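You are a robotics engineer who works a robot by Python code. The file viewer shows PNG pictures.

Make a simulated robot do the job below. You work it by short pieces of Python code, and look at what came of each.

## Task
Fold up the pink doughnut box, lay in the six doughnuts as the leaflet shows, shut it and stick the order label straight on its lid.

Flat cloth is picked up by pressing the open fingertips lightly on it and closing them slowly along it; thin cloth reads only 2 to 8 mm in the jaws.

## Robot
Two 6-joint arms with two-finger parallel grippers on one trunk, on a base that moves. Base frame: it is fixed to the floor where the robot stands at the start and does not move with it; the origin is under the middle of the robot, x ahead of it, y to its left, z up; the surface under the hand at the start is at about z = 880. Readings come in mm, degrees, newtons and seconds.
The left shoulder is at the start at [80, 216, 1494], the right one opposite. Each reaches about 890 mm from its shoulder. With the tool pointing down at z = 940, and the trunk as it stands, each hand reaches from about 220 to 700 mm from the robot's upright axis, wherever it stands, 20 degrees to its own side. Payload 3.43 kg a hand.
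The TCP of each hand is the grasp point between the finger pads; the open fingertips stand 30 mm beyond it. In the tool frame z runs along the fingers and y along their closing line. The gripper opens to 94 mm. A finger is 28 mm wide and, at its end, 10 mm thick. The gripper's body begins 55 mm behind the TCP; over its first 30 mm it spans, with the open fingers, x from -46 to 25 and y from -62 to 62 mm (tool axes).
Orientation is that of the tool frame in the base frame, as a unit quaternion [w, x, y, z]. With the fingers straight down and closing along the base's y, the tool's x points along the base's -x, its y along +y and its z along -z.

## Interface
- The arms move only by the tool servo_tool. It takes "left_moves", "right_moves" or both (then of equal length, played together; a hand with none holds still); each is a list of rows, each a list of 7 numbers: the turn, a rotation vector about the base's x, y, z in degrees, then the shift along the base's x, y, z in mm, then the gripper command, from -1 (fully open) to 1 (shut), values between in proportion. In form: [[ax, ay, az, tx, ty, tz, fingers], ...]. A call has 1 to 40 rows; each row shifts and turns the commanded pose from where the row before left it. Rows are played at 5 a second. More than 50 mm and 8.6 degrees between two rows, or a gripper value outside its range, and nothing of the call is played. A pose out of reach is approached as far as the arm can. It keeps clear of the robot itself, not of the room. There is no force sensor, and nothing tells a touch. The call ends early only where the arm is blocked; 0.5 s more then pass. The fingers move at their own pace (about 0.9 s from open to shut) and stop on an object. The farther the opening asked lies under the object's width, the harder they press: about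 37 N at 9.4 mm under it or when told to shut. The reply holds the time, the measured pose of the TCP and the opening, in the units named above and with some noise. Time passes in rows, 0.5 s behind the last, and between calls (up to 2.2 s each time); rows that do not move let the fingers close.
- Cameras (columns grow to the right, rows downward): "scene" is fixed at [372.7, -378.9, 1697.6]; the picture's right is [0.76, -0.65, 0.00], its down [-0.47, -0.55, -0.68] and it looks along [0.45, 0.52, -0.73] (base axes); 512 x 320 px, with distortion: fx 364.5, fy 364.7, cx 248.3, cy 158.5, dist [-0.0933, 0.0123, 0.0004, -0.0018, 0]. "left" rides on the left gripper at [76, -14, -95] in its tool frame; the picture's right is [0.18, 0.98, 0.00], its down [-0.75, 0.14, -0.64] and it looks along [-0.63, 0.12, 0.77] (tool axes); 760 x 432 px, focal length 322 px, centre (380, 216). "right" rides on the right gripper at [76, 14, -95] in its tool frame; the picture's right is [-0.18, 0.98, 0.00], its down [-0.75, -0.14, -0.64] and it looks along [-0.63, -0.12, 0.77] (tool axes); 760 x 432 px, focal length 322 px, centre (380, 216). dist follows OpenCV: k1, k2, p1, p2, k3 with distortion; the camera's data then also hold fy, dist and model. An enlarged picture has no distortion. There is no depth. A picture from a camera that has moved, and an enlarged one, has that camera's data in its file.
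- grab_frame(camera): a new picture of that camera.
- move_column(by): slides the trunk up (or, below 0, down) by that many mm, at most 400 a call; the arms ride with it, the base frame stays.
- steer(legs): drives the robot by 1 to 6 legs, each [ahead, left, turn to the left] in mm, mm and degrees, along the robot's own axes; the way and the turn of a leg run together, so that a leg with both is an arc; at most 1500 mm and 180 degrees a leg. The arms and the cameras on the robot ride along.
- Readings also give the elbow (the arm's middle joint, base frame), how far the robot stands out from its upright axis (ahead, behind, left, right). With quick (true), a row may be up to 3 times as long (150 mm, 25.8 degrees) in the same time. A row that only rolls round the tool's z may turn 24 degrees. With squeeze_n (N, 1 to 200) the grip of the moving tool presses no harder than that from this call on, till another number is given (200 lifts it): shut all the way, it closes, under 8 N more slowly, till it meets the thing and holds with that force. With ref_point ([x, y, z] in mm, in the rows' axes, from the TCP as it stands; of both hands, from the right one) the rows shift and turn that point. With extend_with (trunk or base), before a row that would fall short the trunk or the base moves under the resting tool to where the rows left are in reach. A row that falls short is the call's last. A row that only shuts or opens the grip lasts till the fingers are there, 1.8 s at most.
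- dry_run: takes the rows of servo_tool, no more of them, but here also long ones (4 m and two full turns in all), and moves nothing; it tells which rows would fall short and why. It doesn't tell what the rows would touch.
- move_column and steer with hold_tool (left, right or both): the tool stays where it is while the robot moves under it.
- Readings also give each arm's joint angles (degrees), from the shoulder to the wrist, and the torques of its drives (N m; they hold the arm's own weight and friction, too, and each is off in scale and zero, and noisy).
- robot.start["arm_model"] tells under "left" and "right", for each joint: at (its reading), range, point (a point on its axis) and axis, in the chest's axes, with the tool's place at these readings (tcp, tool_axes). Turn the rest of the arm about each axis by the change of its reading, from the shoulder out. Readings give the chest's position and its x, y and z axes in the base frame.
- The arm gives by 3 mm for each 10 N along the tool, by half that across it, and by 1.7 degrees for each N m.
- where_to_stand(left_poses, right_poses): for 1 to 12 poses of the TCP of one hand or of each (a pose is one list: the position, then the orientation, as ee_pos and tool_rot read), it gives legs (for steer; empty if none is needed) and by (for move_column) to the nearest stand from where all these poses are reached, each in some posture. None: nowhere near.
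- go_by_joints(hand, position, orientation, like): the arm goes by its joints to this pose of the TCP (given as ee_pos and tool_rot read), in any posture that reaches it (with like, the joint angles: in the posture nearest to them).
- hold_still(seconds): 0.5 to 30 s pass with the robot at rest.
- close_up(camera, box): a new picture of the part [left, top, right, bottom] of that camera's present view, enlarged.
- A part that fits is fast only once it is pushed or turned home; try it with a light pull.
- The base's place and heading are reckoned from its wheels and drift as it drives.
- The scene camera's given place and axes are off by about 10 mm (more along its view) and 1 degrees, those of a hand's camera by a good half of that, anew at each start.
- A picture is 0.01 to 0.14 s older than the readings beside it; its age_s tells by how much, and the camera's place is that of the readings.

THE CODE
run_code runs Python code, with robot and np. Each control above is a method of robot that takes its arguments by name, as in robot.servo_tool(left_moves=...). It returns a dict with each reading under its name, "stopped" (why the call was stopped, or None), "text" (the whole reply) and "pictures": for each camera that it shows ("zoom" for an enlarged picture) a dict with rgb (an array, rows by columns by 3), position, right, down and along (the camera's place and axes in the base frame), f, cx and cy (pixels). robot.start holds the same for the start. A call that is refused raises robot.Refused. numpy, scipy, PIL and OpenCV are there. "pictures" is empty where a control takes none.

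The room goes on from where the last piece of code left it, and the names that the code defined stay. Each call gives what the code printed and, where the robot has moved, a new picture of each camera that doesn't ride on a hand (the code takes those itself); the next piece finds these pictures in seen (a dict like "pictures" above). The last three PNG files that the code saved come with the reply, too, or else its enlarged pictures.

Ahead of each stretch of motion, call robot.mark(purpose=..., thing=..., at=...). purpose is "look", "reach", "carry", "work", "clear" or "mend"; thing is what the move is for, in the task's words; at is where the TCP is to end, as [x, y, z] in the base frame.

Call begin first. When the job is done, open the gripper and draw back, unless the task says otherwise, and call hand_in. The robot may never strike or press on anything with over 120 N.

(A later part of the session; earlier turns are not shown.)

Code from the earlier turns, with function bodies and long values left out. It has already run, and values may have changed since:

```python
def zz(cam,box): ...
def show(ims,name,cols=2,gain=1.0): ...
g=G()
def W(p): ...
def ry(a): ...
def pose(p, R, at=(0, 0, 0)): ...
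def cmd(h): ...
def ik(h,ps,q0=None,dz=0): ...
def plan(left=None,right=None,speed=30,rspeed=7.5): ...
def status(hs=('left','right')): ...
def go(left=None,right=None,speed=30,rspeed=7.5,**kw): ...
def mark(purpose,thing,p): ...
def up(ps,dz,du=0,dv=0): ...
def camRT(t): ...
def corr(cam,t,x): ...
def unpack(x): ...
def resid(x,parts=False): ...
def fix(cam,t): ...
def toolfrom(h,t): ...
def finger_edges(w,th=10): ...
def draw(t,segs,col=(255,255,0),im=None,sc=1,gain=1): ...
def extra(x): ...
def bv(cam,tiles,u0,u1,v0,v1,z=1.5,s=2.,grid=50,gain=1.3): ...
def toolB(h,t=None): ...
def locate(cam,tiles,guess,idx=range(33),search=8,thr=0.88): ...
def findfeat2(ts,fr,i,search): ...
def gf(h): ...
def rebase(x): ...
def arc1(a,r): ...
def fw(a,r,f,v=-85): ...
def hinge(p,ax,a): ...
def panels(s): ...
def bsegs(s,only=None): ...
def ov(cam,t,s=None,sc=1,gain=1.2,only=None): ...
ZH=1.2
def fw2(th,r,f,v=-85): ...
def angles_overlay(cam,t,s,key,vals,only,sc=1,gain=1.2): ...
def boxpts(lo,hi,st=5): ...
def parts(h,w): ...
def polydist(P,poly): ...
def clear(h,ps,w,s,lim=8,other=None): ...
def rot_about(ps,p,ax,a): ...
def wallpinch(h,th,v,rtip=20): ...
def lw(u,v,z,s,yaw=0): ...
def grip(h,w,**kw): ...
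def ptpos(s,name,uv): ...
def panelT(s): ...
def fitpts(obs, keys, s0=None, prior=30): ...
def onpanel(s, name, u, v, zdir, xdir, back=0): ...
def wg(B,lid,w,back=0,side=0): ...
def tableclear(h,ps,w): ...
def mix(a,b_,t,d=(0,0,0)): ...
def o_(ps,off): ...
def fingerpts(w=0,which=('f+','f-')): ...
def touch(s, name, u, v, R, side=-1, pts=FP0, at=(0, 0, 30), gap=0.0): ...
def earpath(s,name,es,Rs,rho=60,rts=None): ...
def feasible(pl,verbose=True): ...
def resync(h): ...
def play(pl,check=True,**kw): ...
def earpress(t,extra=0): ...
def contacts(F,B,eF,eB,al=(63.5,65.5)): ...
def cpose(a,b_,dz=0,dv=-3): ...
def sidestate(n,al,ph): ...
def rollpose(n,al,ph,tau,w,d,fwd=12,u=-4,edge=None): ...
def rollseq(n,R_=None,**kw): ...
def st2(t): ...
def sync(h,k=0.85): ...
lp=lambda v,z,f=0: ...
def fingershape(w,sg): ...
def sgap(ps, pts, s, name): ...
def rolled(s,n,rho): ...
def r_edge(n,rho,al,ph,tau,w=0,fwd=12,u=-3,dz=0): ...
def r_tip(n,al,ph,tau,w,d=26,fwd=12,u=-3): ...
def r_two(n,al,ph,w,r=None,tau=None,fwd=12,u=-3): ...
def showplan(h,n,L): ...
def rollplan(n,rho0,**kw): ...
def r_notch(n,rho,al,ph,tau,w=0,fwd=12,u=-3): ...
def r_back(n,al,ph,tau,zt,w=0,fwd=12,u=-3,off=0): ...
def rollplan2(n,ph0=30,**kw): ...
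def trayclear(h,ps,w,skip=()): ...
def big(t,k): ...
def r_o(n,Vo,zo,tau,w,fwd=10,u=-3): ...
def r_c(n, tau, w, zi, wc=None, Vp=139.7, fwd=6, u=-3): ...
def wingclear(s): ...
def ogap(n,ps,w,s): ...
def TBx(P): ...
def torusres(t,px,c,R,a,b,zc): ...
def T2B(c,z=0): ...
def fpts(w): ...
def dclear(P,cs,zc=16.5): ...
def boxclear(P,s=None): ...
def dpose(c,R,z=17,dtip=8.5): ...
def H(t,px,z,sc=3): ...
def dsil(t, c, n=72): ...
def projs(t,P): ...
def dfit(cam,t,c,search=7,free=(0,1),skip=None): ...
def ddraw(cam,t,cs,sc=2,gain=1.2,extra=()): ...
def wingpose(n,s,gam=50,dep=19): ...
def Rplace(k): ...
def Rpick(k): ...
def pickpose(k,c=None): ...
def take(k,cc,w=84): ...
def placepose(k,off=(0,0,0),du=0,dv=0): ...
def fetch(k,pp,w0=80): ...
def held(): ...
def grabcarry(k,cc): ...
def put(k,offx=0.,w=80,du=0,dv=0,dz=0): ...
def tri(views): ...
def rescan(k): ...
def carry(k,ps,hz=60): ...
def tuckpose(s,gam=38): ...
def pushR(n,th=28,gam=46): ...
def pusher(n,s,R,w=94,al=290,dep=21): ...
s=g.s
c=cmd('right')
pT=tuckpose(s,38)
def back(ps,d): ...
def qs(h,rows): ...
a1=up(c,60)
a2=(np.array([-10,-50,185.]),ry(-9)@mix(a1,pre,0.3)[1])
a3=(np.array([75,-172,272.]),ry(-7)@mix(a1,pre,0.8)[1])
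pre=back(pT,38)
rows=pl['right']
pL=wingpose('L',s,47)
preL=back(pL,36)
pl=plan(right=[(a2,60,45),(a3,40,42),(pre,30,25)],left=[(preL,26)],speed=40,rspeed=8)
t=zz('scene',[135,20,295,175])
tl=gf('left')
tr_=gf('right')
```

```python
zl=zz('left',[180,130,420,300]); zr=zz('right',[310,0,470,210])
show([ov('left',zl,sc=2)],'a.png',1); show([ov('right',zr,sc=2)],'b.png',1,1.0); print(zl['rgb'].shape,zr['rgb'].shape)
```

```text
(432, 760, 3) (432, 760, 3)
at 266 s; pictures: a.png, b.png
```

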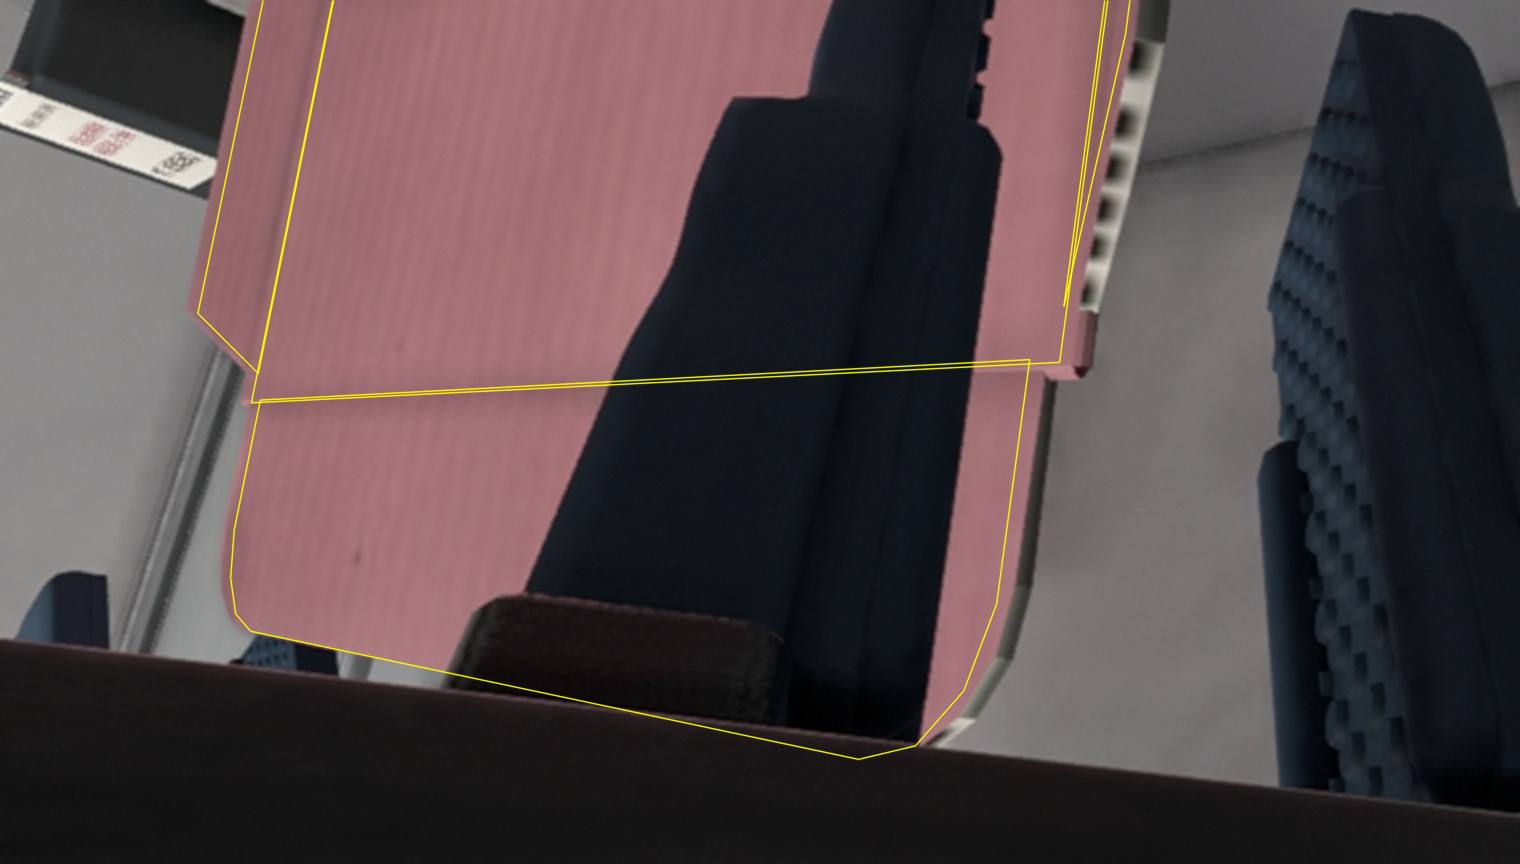

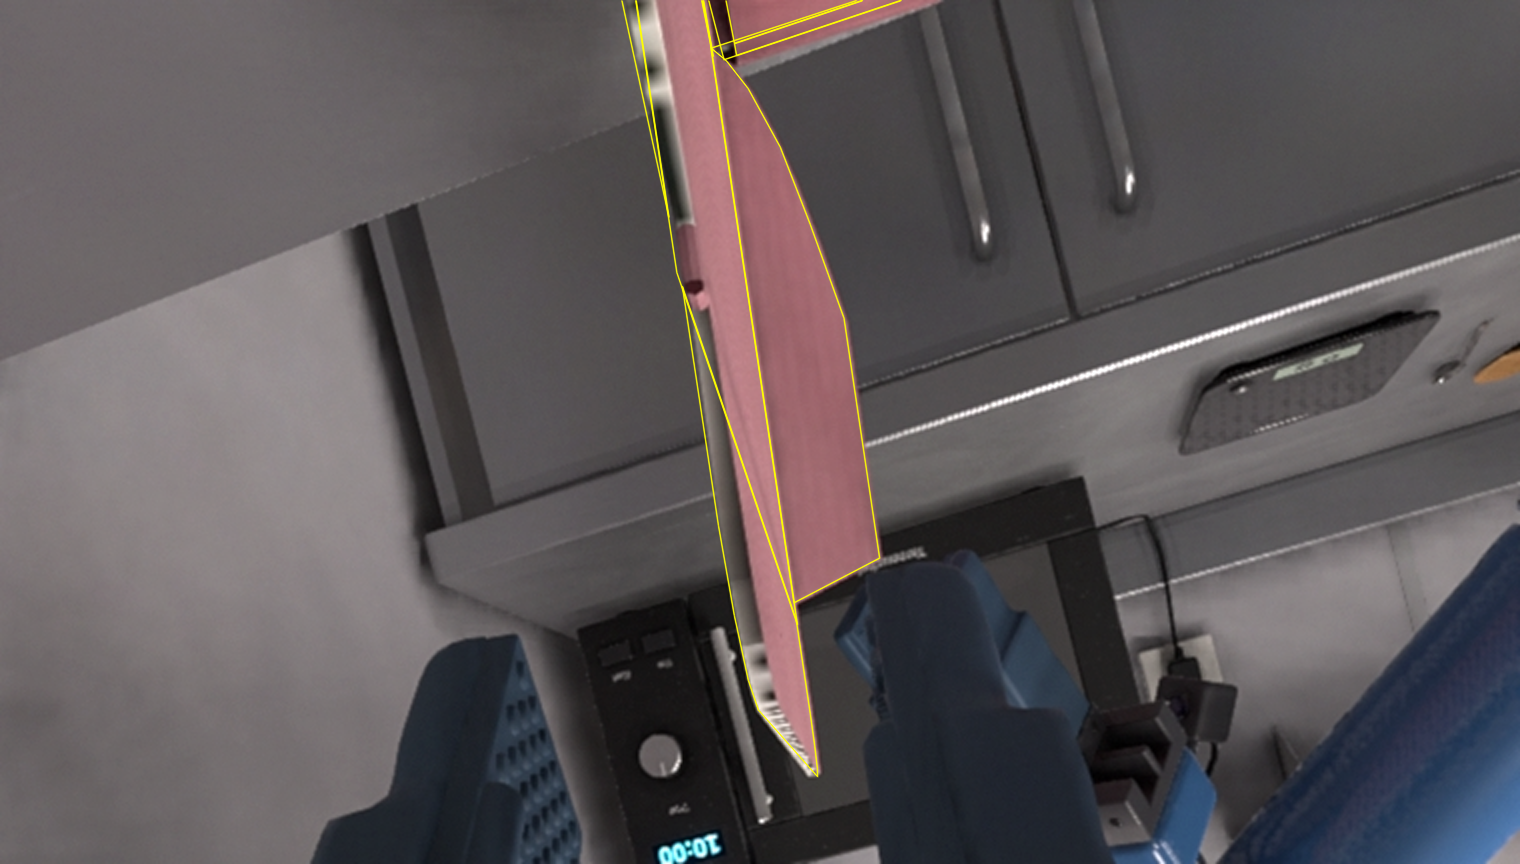

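```python
obsL=('left',zl,2,[('lid',(317.5,125.5),(1080,374)),('tuck',(317,120.5),(1050,379)),('wL',(295.5,169),(1090,311)),('lid',(317.5,-125.5),(244,403)),('wR',(295.5,-169),(187,310))])
obsR=('right',zr,2,[('wL',(295.5,169),(880,558)),('lid',(317.5,-125.5),(700,303)),('wR',(295.5,-169),(686,224)),('tuck',(364.8,-100),(768,706)),('tuck',(364.8,100),(812,772)),('wL',(145,125),(720,55))])
s1=fitpts([obsL,obsR],['u','v','z','yaw','lid','wL','wR','tuck'],prior=6)
sL=fitpts([obsL],['u','v','z','yaw','lid','wL','wR'],prior=3)
sR=fitpts([obsR],['u','v','z','yaw','lid','wL','wR','tuck'],prior=3)
print(sync('left'),sync('right'))
show([ov('left',zl,s1),ov('right',zr,s1)],'a.png',1)
```

```text
{'u': -3.9, 'v': 3.8, 'z': 1.44, 'yaw': -0.86, 'lid': -2.69, 'wL': 46.47, 'wR': 2.73, 'tuck': 0.83} res [  0.3   0.2   0.2  -0.8   1.  -22.8   0.1   0.3  -1.3   0.5   2.    1.5  -0.3  -2.2  -4.8 -35.7   0.2   1.4   0.    2.8  -0.1   0.1]
{'u': -1.31, 'v': -1.53, 'z': 0.3, 'yaw': -1.84, 'lid': -3.3, 'wL': 47.03, 'wR': 0.6} res [ -0.2   1.1  -0.2   0.1   0.6 -21.1   0.2  -0.2  -0.2   0.4]
{'u': -2.81, 'v': 8.3, 'z': -0.78, 'yaw': -0.37, 'lid': -1.94, 'wL': 40.34, 'wR': 8.61, 'tuck': -1.03} res [  0.2   0.8   0.   -1.9  -0.6 -35.7  -0.5   0.1   0.8   0.8  -0.1   1. ]
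[ 3.4 -1.2 -1. ] [ 2.8 -1.9 -1.3]
at 266 s; pictures: a.png
```

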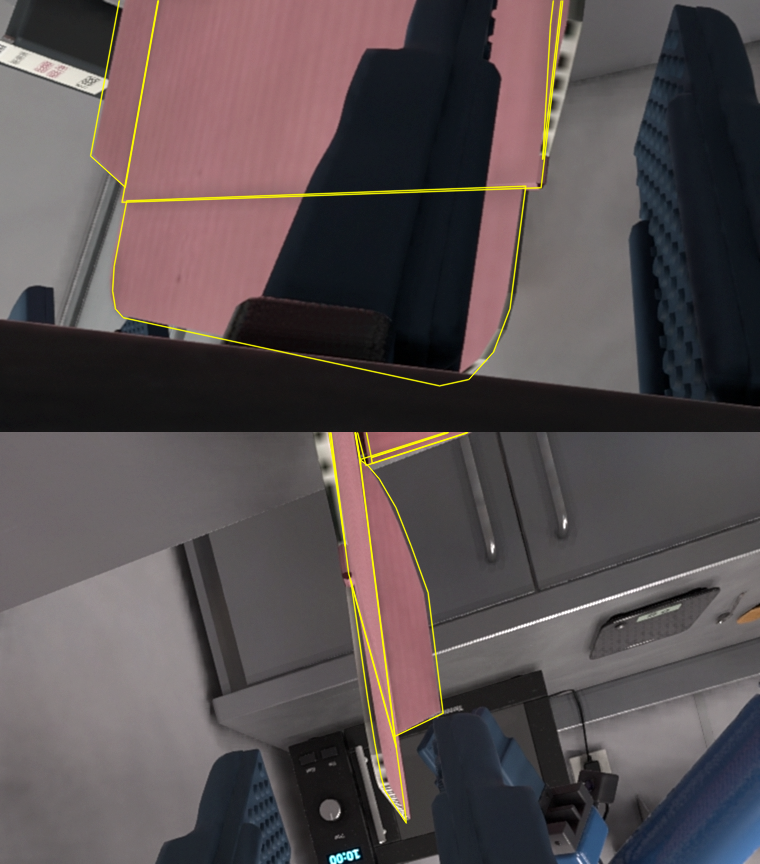

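```python
obsL=('left',zl,2,[('lid',(317.5,125.5),(1080,374)),('tuck',(317,120.5),(1050,379)),('wL',(295.5,169),(1150,42)),('lid',(317.5,-125.5),(244,403)),('wR',(295.5,-169),(187,310))])
obsR=('right',zr,2,[('wL',(295.5,169),(880,558)),('lid',(317.5,-125.5),(700,303)),('tuck',(364.8,-100),(768,706)),('tuck',(364.8,100),(812,772)),('wL',(145,125),(720,55))])
s1=fitpts([obsL,obsR],['u','v','z','yaw','lid','wL','wR','tuck'],prior=3)
sL=fitpts([obsL],['u','v','z','yaw','lid','wL','wR'],prior=3)
sR=fitpts([obsR],['u','v','z','yaw','lid','wL','wR','tuck'],prior=3)
for ss in (g.s,s1,sL,sR): print(wingpose('L',ss,47)[0].round(1),tuckpose(ss,38)[0].round(1))
zr2=zz('right',[300,0,400,70])
show([ov('left',zl,s1),ov('right',zr,s1),ov('right',zr2,s1)],'a.png',2)
```

```text
{'u': -3.15, 'v': 4.05, 'z': 0.81, 'yaw': -0.63, 'lid': -2.2, 'wL': 40.85, 'wR': 1.75, 'tuck': -0.42} res [ 0.  -0.7 -0.1 -1.6 -0.2 -0.1  0.2 -0.2 -0.   0.2 -0.1  1.7 -0.1 -2.4 -0.1  1.   0.5  2.2 -0.5 -0.1]
{'u': 0.56, 'v': 2.83, 'z': 0.48, 'yaw': -0.9, 'lid': -1.31, 'wL': 40.91, 'wR': 1.84} res [-0.1 -0.1 -0.2 -1.1  0.   0.7  0.1 -0.1 -0.   0.3]
{'u': -2.8, 'v': 6.48, 'z': -0.7, 'yaw': -0.38, 'lid': -1.96, 'wL': 40.33, 'wR': 1.5, 'tuck': -0.87} res [ 0.1  0.6 -0.2 -2.6 -0.5 -0.   0.8  0.8 -0.3  0. ]
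[ 77.1 164.5 217.8] [ 116.3 -125.3  275. ]
[ 77.5 167.1 218.9] [ 115.2 -122.6  275.4]
[ 79.3 165.5 218.3] [ 114.5 -124.3  275.5]
[ 76.8 170.2 217.3] [ 115.5 -119.6  273.9]
at 266 s; pictures: a.png
```

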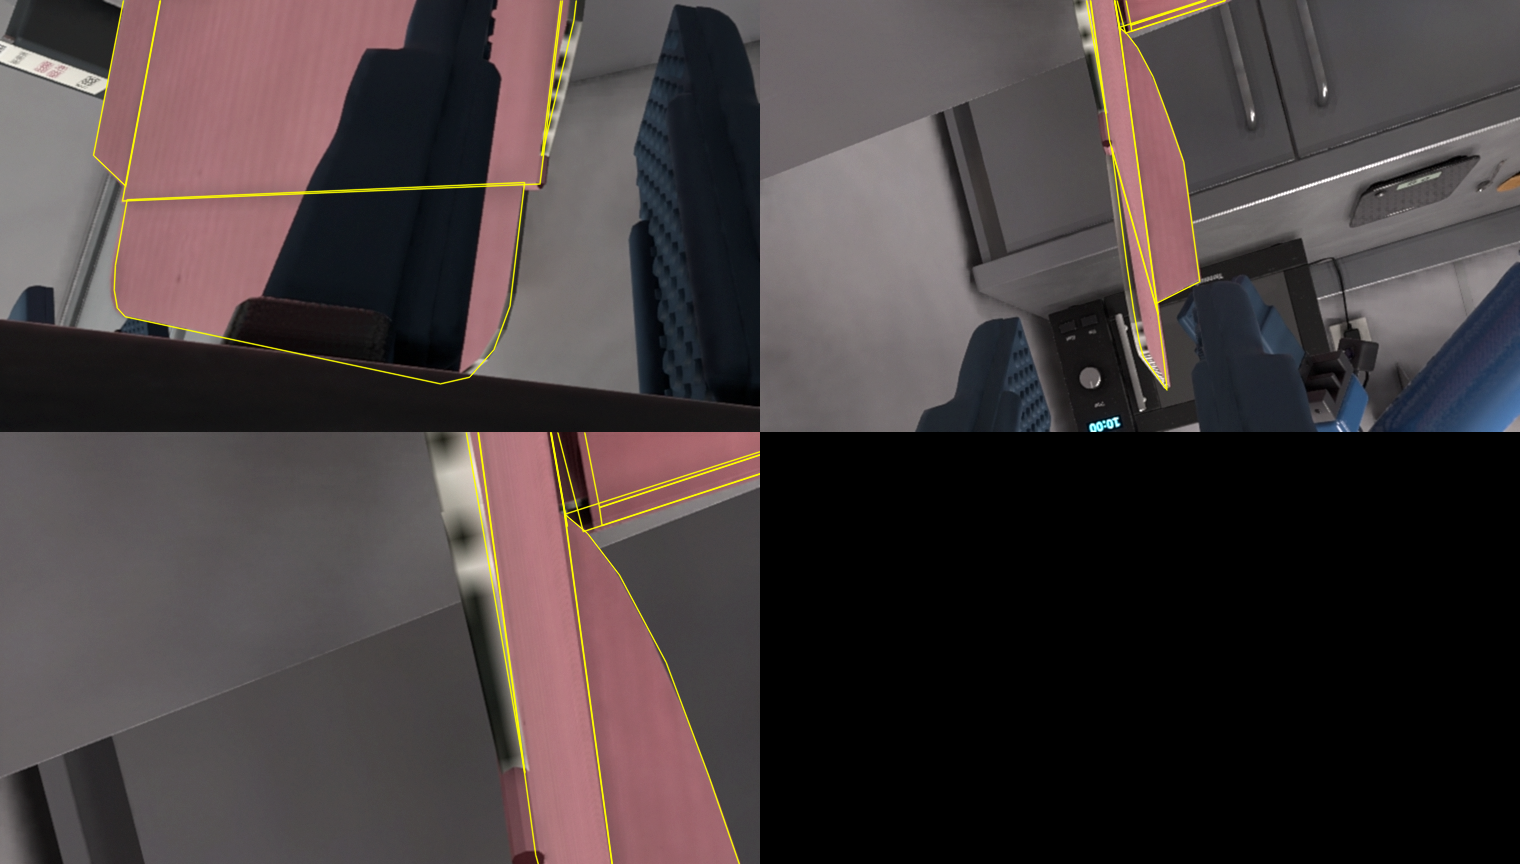

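```python
rebase([-1.8,3.3,-0.7]); g.s.update(lid=-2.0,wL=41,wR=1.7,tuck=0); s=g.s
pT=tuckpose(s,38); pL=wingpose('L',s,47)
print(pT[0],cmd('right')[0],pL[0],cmd('left')[0])
mark('reach','tuck flap of the doughnut box',pT[0])
go(left=[(back(pL,22),22,16),(pL,16,12)],right=[(back(pT,24),24,16),(pT,16,12)],squeeze_n=200)
tl=gf('left'); tr_=gf('right')
zl=zz('left',[280,80,480,250]); zr=zz('right',[280,80,480,250])
show([ov('left',zl),ov('right',zr)],'a.png',1)
```

```text
[ 118.59 -125.32  274.7 ] [ 124.78 -158.7   297.09] [ 78.13 163.87 218.07] [ 66.62 179.74 244.8 ]
left tcp [ 78.7 163.7 217.9] err [ 0.5 -0.2 -0.2] rot err [-0.1  0.   0.1] w 16.3 q [13, 26, 0, 96, 39, -106, -50]
right tcp [ 118.7 -124.3  275.5] err [0.1 1.1 0.8] rot err [-0.1 -0.  -0. ] w 15.8 q [3, 36, 0, 84, 57, -109, -58]
at 268 s; pictures: scene, a.png
```

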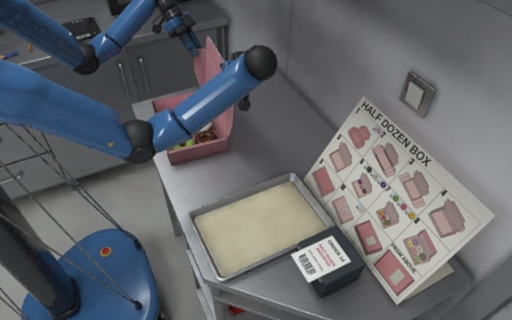

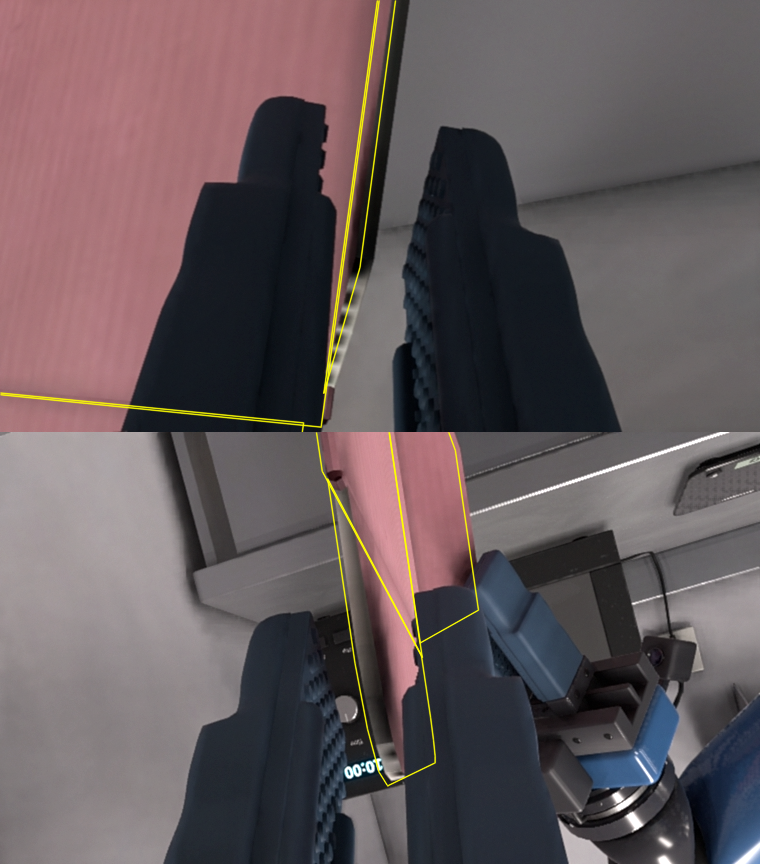

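```python
arc=[(tuckpose({**s,'tuck':a},38),0) for a in np.linspace(0,96,14)[1:]]
q=None
for (ps,w),a in zip(arc,np.linspace(0,96,14)[1:]):
    q,e=ik('right',ps,q); print(round(a),ps[0].round(),q.round().astype(int).tolist(),round(e,1),[x for x in clear('right',ps,2,{**s,'tuck':a},15,('left',pL,2)) if 'tuck' not in x])
print(g.r['right_elbow'] if 'right_elbow' in g.r else [k for k in g.r])
mark('work','tuck flap of the doughnut box',arc[-1][0][0])
play({'left':[(cmd('left'),0)],'right':[(cmd('right'),0)]}); status()
zl=zz('left',[280,80,480,250]); zr=zz('right',[280,80,480,250])
show([ov('left',zl),ov('right',zr)],'a.png',1)
```

```text
7 [ 112. -125.  275.] [3, 33, 0, 90, 55, -106, -62] 0.0 ['hands 236']
15 [ 106. -125.  275.] [3, 30, 0, 95, 53, -104, -67] 0.0 ['hands 235']
22 [ 100. -125.  273.] [2, 26, 0, 100, 52, -100, -71] 0.0 ['hands 234']
30 [  95. -125.  271.] [2, 23, 0, 104, 51, -96, -77] 0.0 ['hands 233']
37 [  89. -125.  268.] [2, 19, 0, 108, 50, -91, -83] 0.0 ['hands 233']
44 [  84. -125.  265.] [2, 16, 0, 111, 49, -86, -89] 0.0 ['hands 232']
52 [  80. -125.  261.] [2, 12, 0, 113, 49, -81, -96] 0.0 ['hands 231']
59 [  76. -125.  256.] [1, 9, 0, 114, 50, -75, -103] 0.0 ['hands 230']
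66 [  72. -125.  251.] [1, 6, 0, 114, 53, -68, -112] 0.0 ['hands 230']
74 [  69. -125.  246.] [1, 3, 0, 113, 56, -62, -121] 0.0 ['hands 229']
81 [  68. -125.  240.] [1, 1, 0, 112, 61, -57, -132] 0.0 ['hands 228']
89 [  66. -125.  234.] [1, -1, 0, 110, 67, -52, -145] 0.0 ['hands 228']
96 [  66. -125.  228.] [1, -1, 0, 107, 76, -49, -159] 0.0 ['hands 227']
[553.2, 216.4, 1156.0]
left tcp [ 79.2 163.8 217.5] err [ 1.  -0.1 -0.6] rot err [ 0.  -0.   0.1] w 1.7 q [13, 26, 0, 96, 39, -106, -50]
right tcp [ 119.  -124.3  275.1] err [0.4 1.  0.4] rot err [-0.2  0.   0. ] w 1.9 q [3, 36, 0, 84, 57, -109, -58]
at 268 s; pictures: scene, a.png
```

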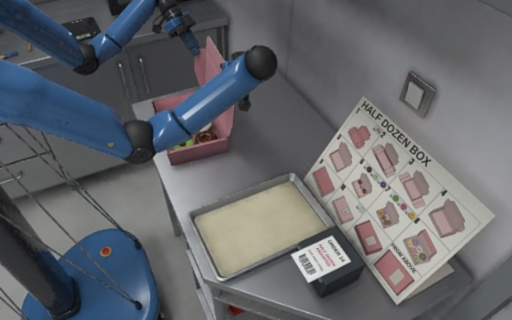

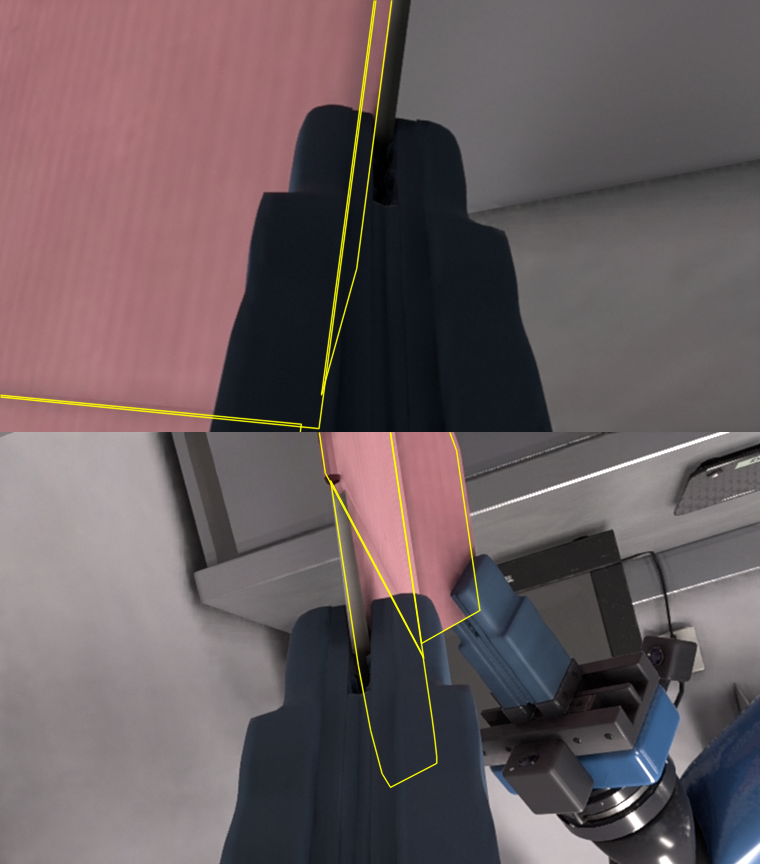

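```python
play({'right':arc}); status(); g.s['tuck']=96
t=zz('scene',[135,20,295,175]); tl=gf('left'); tr_=gf('right')
show([ov('scene',t)],'a.png',1); show([ov('left',tl),ov('right',tr_)],'b.png',1,1.0)
```

```text
left tcp [ 78.9 164.1 217.5] err [ 0.7  0.2 -0.6] rot err [ 0.1 -0.4  0.2] w 1.7 q [13, 26, 0, 96, 39, -106, -50]
right tcp [  64.5 -123.3  228.8] err [-1.3  2.   0.7] rot err [ 0.2 -0.1 -0.7] w 1.9 q [1, -2, 0, 107, 75, -48, -158]
at 271 s; pictures: scene, a.png, b.png
```

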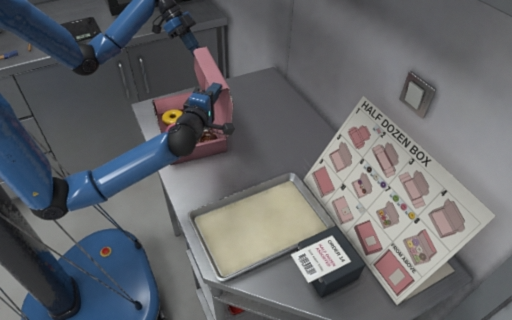

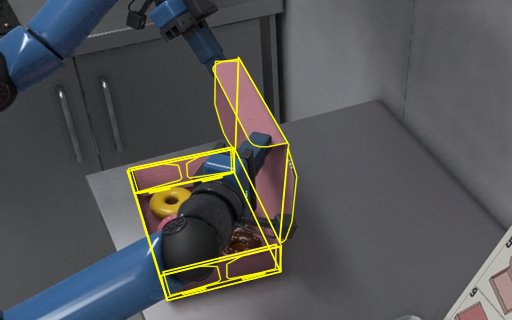

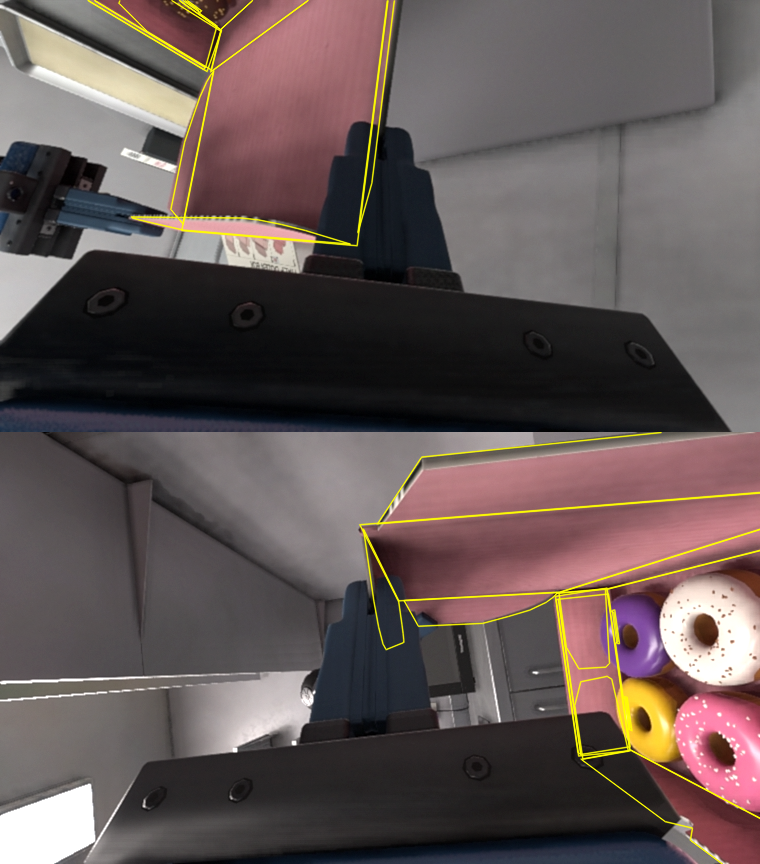

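```python
s=g.s; s['tuck']=52
rows=[(tuckpose({**s,'tuck':a},38),w) for a,w in [(88,0),(80,0),(72,0),(65,0),(59,6),(55,13),(52,20)]]
p52=rows[-1][0]
pR=wingpose('R',s,43); preR=back(pR,34)
print(pR[0],ik('right',pR)[0].round(),ik('right',preR)[0].round())
b1=back(p52,34); b2=mix(b1,preR,0.5,(0,-16,6))
save=g.cmd['right'],g.w['right']
g.cmd['right']=(W(p52[0]),g.B@p52[1]); g.w['right']=20
pl=plan(right=[(b1,24,20),(b2,26,30),(preR,26,30)],rspeed=8.2)
g.cmd['right'],g.w['right']=save
qs('right',rows+pl['right'])
```

```text
[ 110.11 -177.02  213.88] [   7.   31.    0.   83.   51. -110.  -66.] [  10.   33.    0.   84.   53. -114.  -65.]
[  66. -125.  235.] 0 [1, 0, 0, 110, 67, -52, -144] 0.0 ['f+~lid 17', 'f+~tuck 9', 'f-~lid 17', 'f-~tuck 1']
[  68. -125.  241.] 0 [1, 1, 0, 112, 60, -58, -130] 0.0 ['f+~lid 17', 'f+~tuck 7', 'f-~lid 17', 'f-~tuck -1']
[  70. -125.  247.] 0 [1, 4, 0, 114, 55, -64, -119] 0.0 ['f+~lid 17', 'f+~tuck 5', 'f-~lid 17', 'f-~tuck -1']
[  73. -125.  252.] 0 [1, 6, 0, 114, 52, -70, -110] 0.0 ['f+~lid 16', 'f+~tuck 3', 'f-~lid 16', 'f-~tuck -1']
[  76. -125.  256.] 6 [1, 9, 0, 114, 50, -75, -103] 0.0 ['f+~lid 17', 'f+~tuck 4', 'f-~lid 17', 'f-~tuck -1']
[  78. -125.  259.] 13 [1, 11, 0, 113, 50, -78, -99] 0.0 ['f+~lid 18', 'f+~tuck 6', 'f-~lid 17', 'f-~tuck 3']
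[  79. -125.  261.] 20 [2, 12, 0, 113, 49, -80, -96] 0.0 ['f+~lid 19', 'f+~tuck 9', 'f-~lid 19', 'f-~tuck 9']
[  72. -139.  269.] 22 [4, 11, 0, 115, 51, -83, -96] 0.0 ['f+~tuck 10', 'f-~tuck 10']
[  65. -153.  275.] 24 [6, 11, 0, 117, 52, -86, -95] 0.0 ['f+~tuck 20', 'f-~tuck 19']
[  72. -165.  271.] 25 [7, 14, 0, 114, 52, -91, -89] 0.0 []
[  79. -176.  268.] 25 [8, 18, 0, 111, 52, -97, -84] 0.0 []
[  85. -188.  264.] 26 [10, 21, 0, 107, 52, -102, -80] 0.0 []
[  92. -194.  258.] 26 [10, 24, 0, 102, 52, -106, -76] 0.0 []
[  99. -197.  251.] 26 [10, 27, 0, 97, 52, -109, -72] 0.0 []
[ 105. -199.  244.] 26 [10, 30, 0, 91, 52, -112, -68] 0.0 ['f-~wR 19']
[ 112. -202.  237.] 26 [10, 33, 0, 84, 53, -114, -65] 0.0 ['f+~wR 19', 'f-~wR 19']
at 271 s; pictures: none, as the robot has not moved
```

```python
pR=wingpose('R',s,41); preR=back(pR,32)
b2=mix(b1,preR,0.5,(0,-16,6))
mark('clear','tuck flap of the doughnut box',b1[0])
play({'right':rows})
mark('reach','right wing of the doughnut box',preR[0])
go(right=[(b1,24,20),(b2,26,30),(preR,26,30)],rspeed=8.2)
t=zz('scene',[135,20,295,175]); tl=gf('left'); tr_=gf('right')
show([ov('scene',t)],'a.png',1); show([ov('left',tl),ov('right',tr_)],'b.png',1,1.0)
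```

```text
right tcp [ 112.  -202.2  235.2] err [ 0.3 -0.8  0.6] rot err [-0.1  0.3  0.1] w 25.0 q [10, 33, 0, 84, 54, -113, -65]
at 275 s; pictures: scene, a.png, b.png
```

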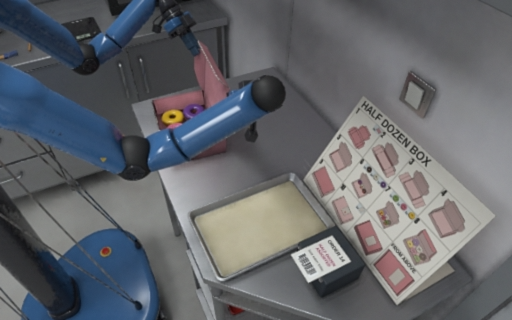

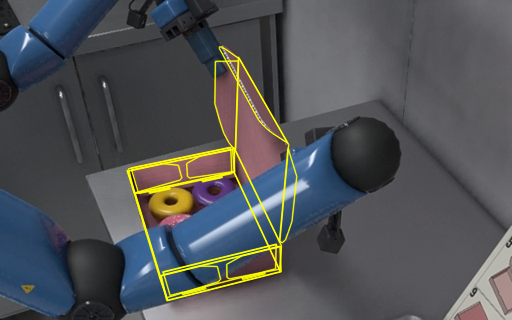

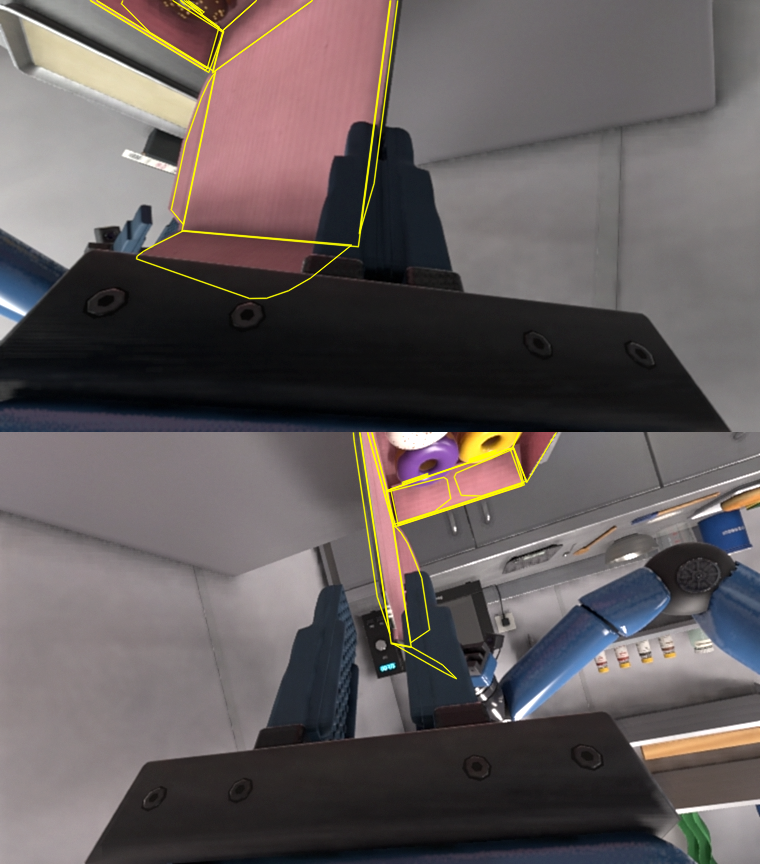

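```python
zr=zz('right',[300,60,480,250]); zl=zz('left',[110,170,370,300])
show([ov('right',zr,sc=1),ov('left',zl)],'a.png',1)
q=None
for a in np.linspace(1.7,86,12):
    ss={**s,'wR':a}; ps=wingpose('R',ss,41); q,e=ik('right',ps,q); print(round(a),ps[0].round(),q.round().astype(int).tolist(),round(e,1),[x for x in clear('right',ps,2,ss,15,('left',pL,2)) if 'wR' not in x])
```

```text
2 [ 110. -177.  214.] [8, 31, 0, 83, 53, -109, -66] 0.0 ['hands 279']
9 [ 103. -177.  214.] [7, 27, 0, 90, 51, -106, -59] 0.0 ['hands 277']
17 [  96. -175.  215.] [7, 23, 0, 97, 48, -103, -52] 0.0 ['hands 275']
25 [  90. -173.  216.] [6, 20, 0, 103, 44, -99, -45] 0.0 ['hands 273']
32 [  84. -169.  217.] [4, 17, 0, 108, 39, -96, -38] 0.0 ['hands 270']
40 [  78. -165.  217.] [1, 14, 0, 113, 33, -93, -31] 0.0 ['hands 267']
48 [  73. -160.  218.] [-2, 12, 0, 117, 26, -91, -23] 0.0 ['hands 264']
55 [  69. -155.  218.] [-6, 10, 0, 119, 18, -89, -15] 0.0 ['hands 261']
63 [  65. -149.  219.] [-10, 9, 0, 121, 9, -87, -6] 0.0 ['hands 255']
71 [  63. -142.  219.] [-14, 9, 0, 121, 1, -87, 2] 0.0 ['hands 243']
78 [  61. -136.  219.] [-19, 9, 0, 121, -8, -88, 11] 0.0 ['hands 231']
86 [  60. -129.  219.] [-23, 11, 0, 119, -16, -90, 19] 0.0 ['hands 220']
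at 275 s; pictures: a.png
```

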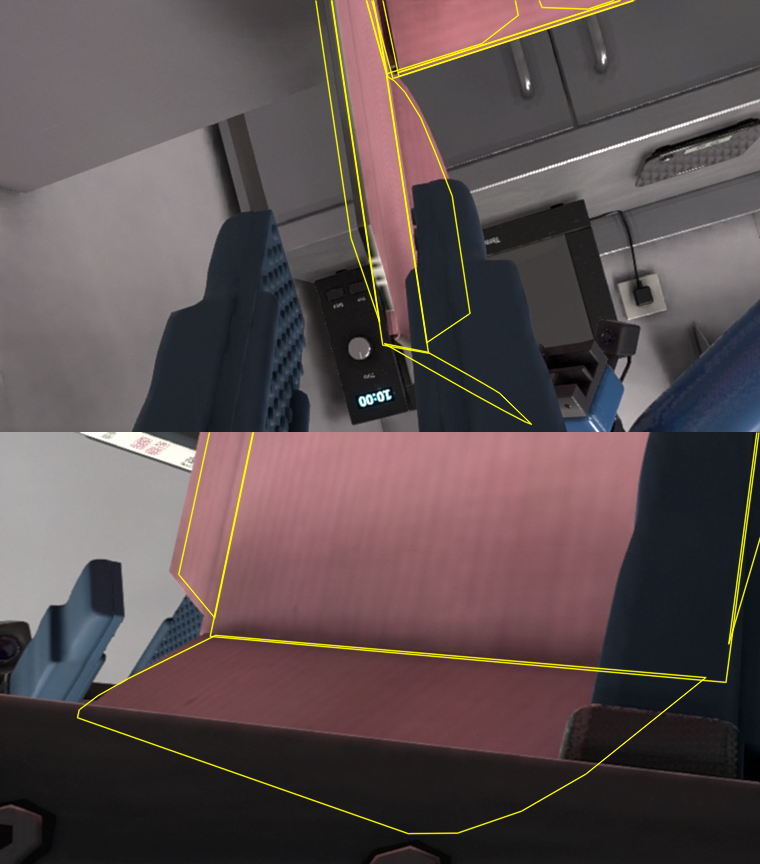

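```python
obsR=('right',zr,1,[('wR',(295.5,-169),(366,228)),('wR',(311,-125),(394,336)),('wL',(145,125),(393,78))])
obsL=('left',zl,1,[('wR',(295.5,-169),(171,139)),('lid',(317.5,-125.5),(203,203))])
s1=fitpts([obsR,obsL],['u','v','z','yaw','lid','wR'],prior=2.5)
print(wingpose('R',s1,41)[0].round(1),wingpose('R',s,41)[0].round(1),wingpose('L',s1,47)[0].round(1))
print(sync('right'))
show([ov('right',zr,s1),ov('left',zl,s1)],'a.png',1)
```

```text
{'u': -1.89, 'v': 1.64, 'z': 0.21, 'yaw': 0.61, 'lid': -1.08, 'wR': 2.51} res [ 0.3  2.2 -0.4 -4.2 -0.4 -1.   0.2  0.8 -0.3  0.2]
[ 106.8 -174.5  214.1] [ 110.1 -177.3  213.6] [ 71.9 166.3 218. ]
[-0.6 -2.1 -0.4]
at 275 s; pictures: a.png
```

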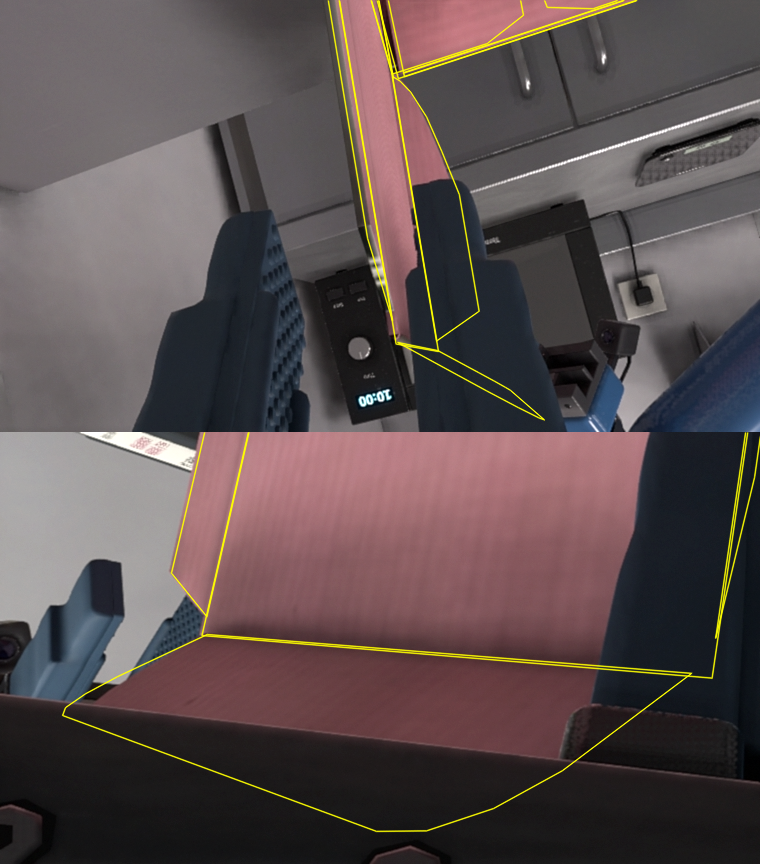

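```python
rebase([-1.6,1.8,-0.6]); g.s['tuck']=49; g.s['wR']=2; s=g.s
pR=wingpose('R',s,41); print(pR[0],wingpose('L',s,47)[0],cmd('left')[0])
mark('reach','right wing of the doughnut box',pR[0])
play(plan(right=[(back(pR,20),22,14),(pR,14,12)]))
zr0=zz('right',[280,80,480,250])
grip('right',0); status()
zr=zz('right',[280,80,480,250])
show([ov('right',zr0),ov('right',zr)],'a.png',1)
```

```text
[ 109.8  -177.27  213.63] [ 78.13 163.87 218.07] [ 78.03 162.9  218.07]
right width 1.8
left tcp [ 79.1 162.7 217.7] err [ 1.1 -0.2 -0.4] rot err [0.3 0.2 0.1] w 1.7 q [13, 26, 0, 96, 39, -106, -50]
right tcp [ 109.6 -175.3  213.3] err [-0.2  2.  -0.4] rot err [-0.1 -0.2 -0.2] w 1.8 q [7, 30, 0, 85, 53, -109, -65]
at 277 s; pictures: scene, a.png
```

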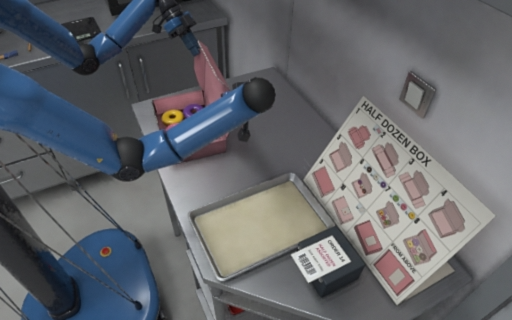

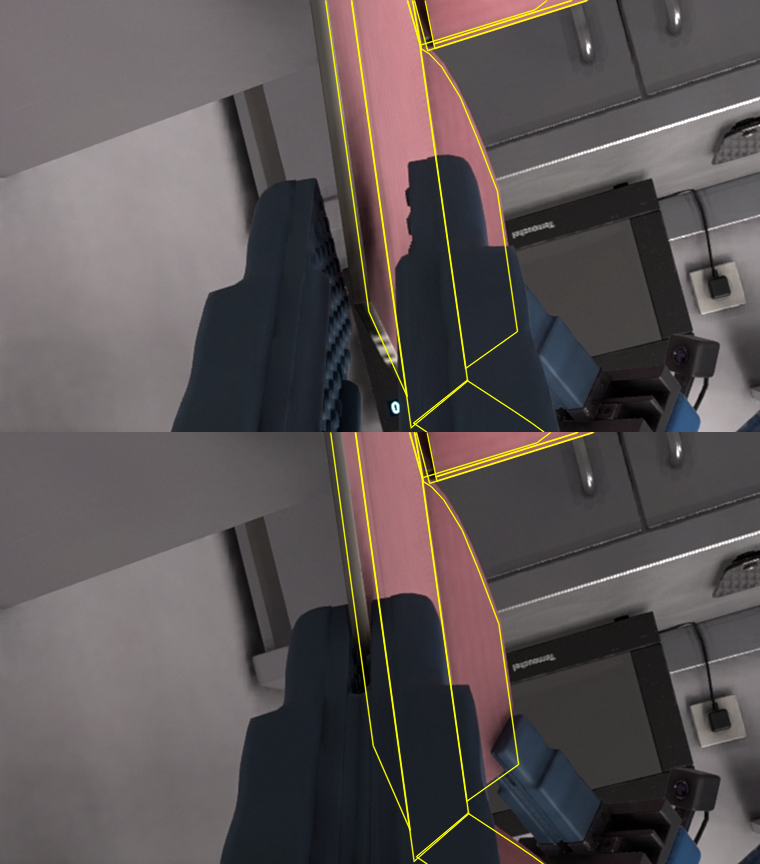

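```python
def handR(n,th,gam,tilt=0):
    sv=1 if n=='L' else -1; t,ga=np.radians([th,gam])
    o=np.array([-np.sin(t),sv*np.cos(t),0]); z=-o*np.cos(ga)-np.array([0,0,np.sin(ga)]); x=o*np.sin(ga)-np.array([0,0,np.cos(ga)])
    return ry(tilt)@np.stack([x,np.cross(z,x),z],1)
print(handR('R',28,46).round(2),pushR('R').round(2),(ry(18)@[-1,0,0]).round(2))
CW={'L':(291.1,20.8),'R':(293.6,20.0)}
def corner(n,s,R,w):
    sv=1 if n=='L' else -1; al,dep=CW[n]
    p=(panelT(s)['w'+n]@[al,sv*(125+dep),ZH-1.25,1])[:3]
    return pose(p,R,(-13.5,sv*w/2,29.5))
H={'L':'left','R':'right'}
for dz in (0,70):
  for n in 'LR':
    for th,gam,tilt in [(35,65,18),(35,55,18),(35,48,18),(35,55,12),(42,55,18),(35,65,0)]:
        ss={**s,'lid':94.5-18,'wL':98,'wR':98}
        q,e=ik(H[n],corner(n,ss,handR(n,th,gam,tilt),70),None,dz); print(dz,n,th,gam,tilt,q.round().astype(int).tolist(),round(e,1))
for n,gam in (('L',47),('R',41)):
    q=None
    for a in (41,60,80,98):
        ss={**s,'w'+n:a}; q,e=ik(H[n],wingpose(n,ss,gam),q); print(n,a,q.round().astype(int).tolist(),round(e,1))
ss={**s,'wL':98,'wR':98}; print(clear('left',wingpose('L',ss,47),2,ss,15,('right',wingpose('R',ss,41),2)))
```

```text
[[-0.34 -0.88  0.33]
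 [-0.64  0.47  0.61]
 [-0.69  0.   -0.72]] [[-0.39 -0.88  0.27]
 [-0.64  0.47  0.61]
 [-0.67  0.07 -0.74]] [-0.95  0.    0.31]
0 L 35 65 18 [6, 4, 0, 109, 22, -115, -55] 35.9
0 L 35 55 18 [12, 3, 0, 111, 31, -115, -55] 12.2
0 L 35 48 18 [16, 2, 0, 111, 38, -114, -57] 0.0
0 L 35 55 12 [13, 1, 0, 114, 32, -113, -59] 0.0
0 L 42 55 18 [11, 2, 0, 114, 29, -115, -48] 0.0
0 L 35 65 0 [10, -3, 0, 120, 25, -106, -63] 0.0
0 R 35 65 18 [-15, 2, 0, 118, 22, -113, -20] 0.0
0 R 35 55 18 [-12, -4, 0, 121, 26, -102, -22] 0.0
0 R 35 48 18 [-10, -9, 0, 123, 29, -94, -25] 0.0
0 R 35 55 12 [-14, -8, 0, 124, 23, -96, -25] 0.0
0 R 42 55 18 [-16, -5, 0, 123, 21, -100, -14] 0.0
0 R 35 65 0 [-21, -9, 0, 125, 11, -94, -24] 0.0
70 L 35 65 18 [7, 5, 0, 101, 20, -112, -59] 0.0
70 L 35 55 18 [12, 2, 0, 101, 29, -107, -62] 0.0
70 L 35 48 18 [16, 0, 0, 101, 35, -104, -64] 0.0
70 L 35 55 12 [13, -2, 0, 104, 30, -102, -66] 0.0
70 L 42 55 18 [11, 0, 0, 105, 27, -104, -55] 0.0
70 L 35 65 0 [10, -6, 0, 109, 24, -94, -68] 0.0
70 R 35 65 18 [-15, -1, 0, 108, 20, -101, -25] 0.0
70 R 35 55 18 [-12, -7, 0, 111, 25, -90, -28] 0.0
70 R 35 48 18 [-10, -11, 0, 112, 29, -83, -31] 0.0
70 R 35 55 12 [-14, -10, 0, 113, 23, -84, -30] 0.0
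70 R 42 55 18 [-16, -8, 0, 112, 21, -88, -19] 0.0
70 R 35 65 0 [-21, -12, 0, 115, 11, -81, -27] 0.0
L 41 [13, 27, 0, 96, 39, -106, -50] 0.0
L 60 [9, 20, 0, 108, 28, -100, -33] 0.0
L 80 [1, 15, 0, 116, 12, -96, -13] 0.0
L 98 [-8, 15, 0, 117, -6, -95, 6] 0.0
R 41 [0, 13, 0, 114, 31, -93, -29] 0.0
R 60 [-9, 9, 0, 121, 12, -88, -9] 0.0
R 80 [-20, 9, 0, 121, -11, -89, 14] 0.0
R 98 [-29, 14, 0, 115, -28, -95, 32] 0.0
['f+~wL -0', 'f-~wL -0', 'hands 80']
at 277 s; pictures: none, as the robot has not moved
```

```python
def fpts(w,sg):
    # dense points of one finger (tip pad, shank)
    P=[(x_,sg*(w/2+y),z) for x_ in np.linspace(-13.5,13.5,12) for y,z in [(0,z) for z in np.arange(29.5,10,-1.5)]+[(y,29.5) for y in (1.5,3,4.5,6)]+[(8.8,28.8),(10,26),(10,20),(10,14)]]
    P+=[(x_,sg*(w/2+y),z) for x_ in np.linspace(-15.3,15.3,8) for y in (-2.2,5,13) for z in np.arange(10,-55,-3.)]
    P+=[(x_,sg*(w/2+y),z) for x_ in (-13.5,13.5) for y in (3,6,10) for z in np.arange(26,10,-3.)]
    return np.array(P)
from matplotlib.path import Path as MP
def flatxy(name):
    s0={}; return panels(s0)[name][:,:2]
def forced(name,ss,P):
    # angle to which points P force a flap (outer face), and the flat point touched
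    sv=1 if name=='wL' else -1; Q=(np.c_[P,np.ones(len(P))]@np.linalg.inv(panelT(ss)['lid']).T)[:,:3]
    a,b=(Q[:,0]-317,Q[:,2]-ZH) if name=='tuck' else (sv*Q[:,1]-125,Q[:,2]-ZH)
    r=np.hypot(a,b); an=np.degrees(np.arctan2(b,a))+np.degrees(np.arcsin(np.clip(1.25/np.maximum(r,1.3),0,1)))
    F=np.c_[317+r,Q[:,1]] if name=='tuck' else np.c_[Q[:,0],sv*(125+r)]
    ok=inpoly(F,flatxy(name))&(b>0)
    if not ok.any(): return None
    i=np.where(ok)[0][np.argmax(an[ok])]; return round(an[i],1),F[i].round(1).tolist()
```

```text
Traceback (most recent call last):
  File "code185", line 7, in <module>
    from matplotlib.path import Path as MP
ModuleNotFoundError: No module named 'matplotlib'
at 277 s; pictures: none, as the robot has not moved
```

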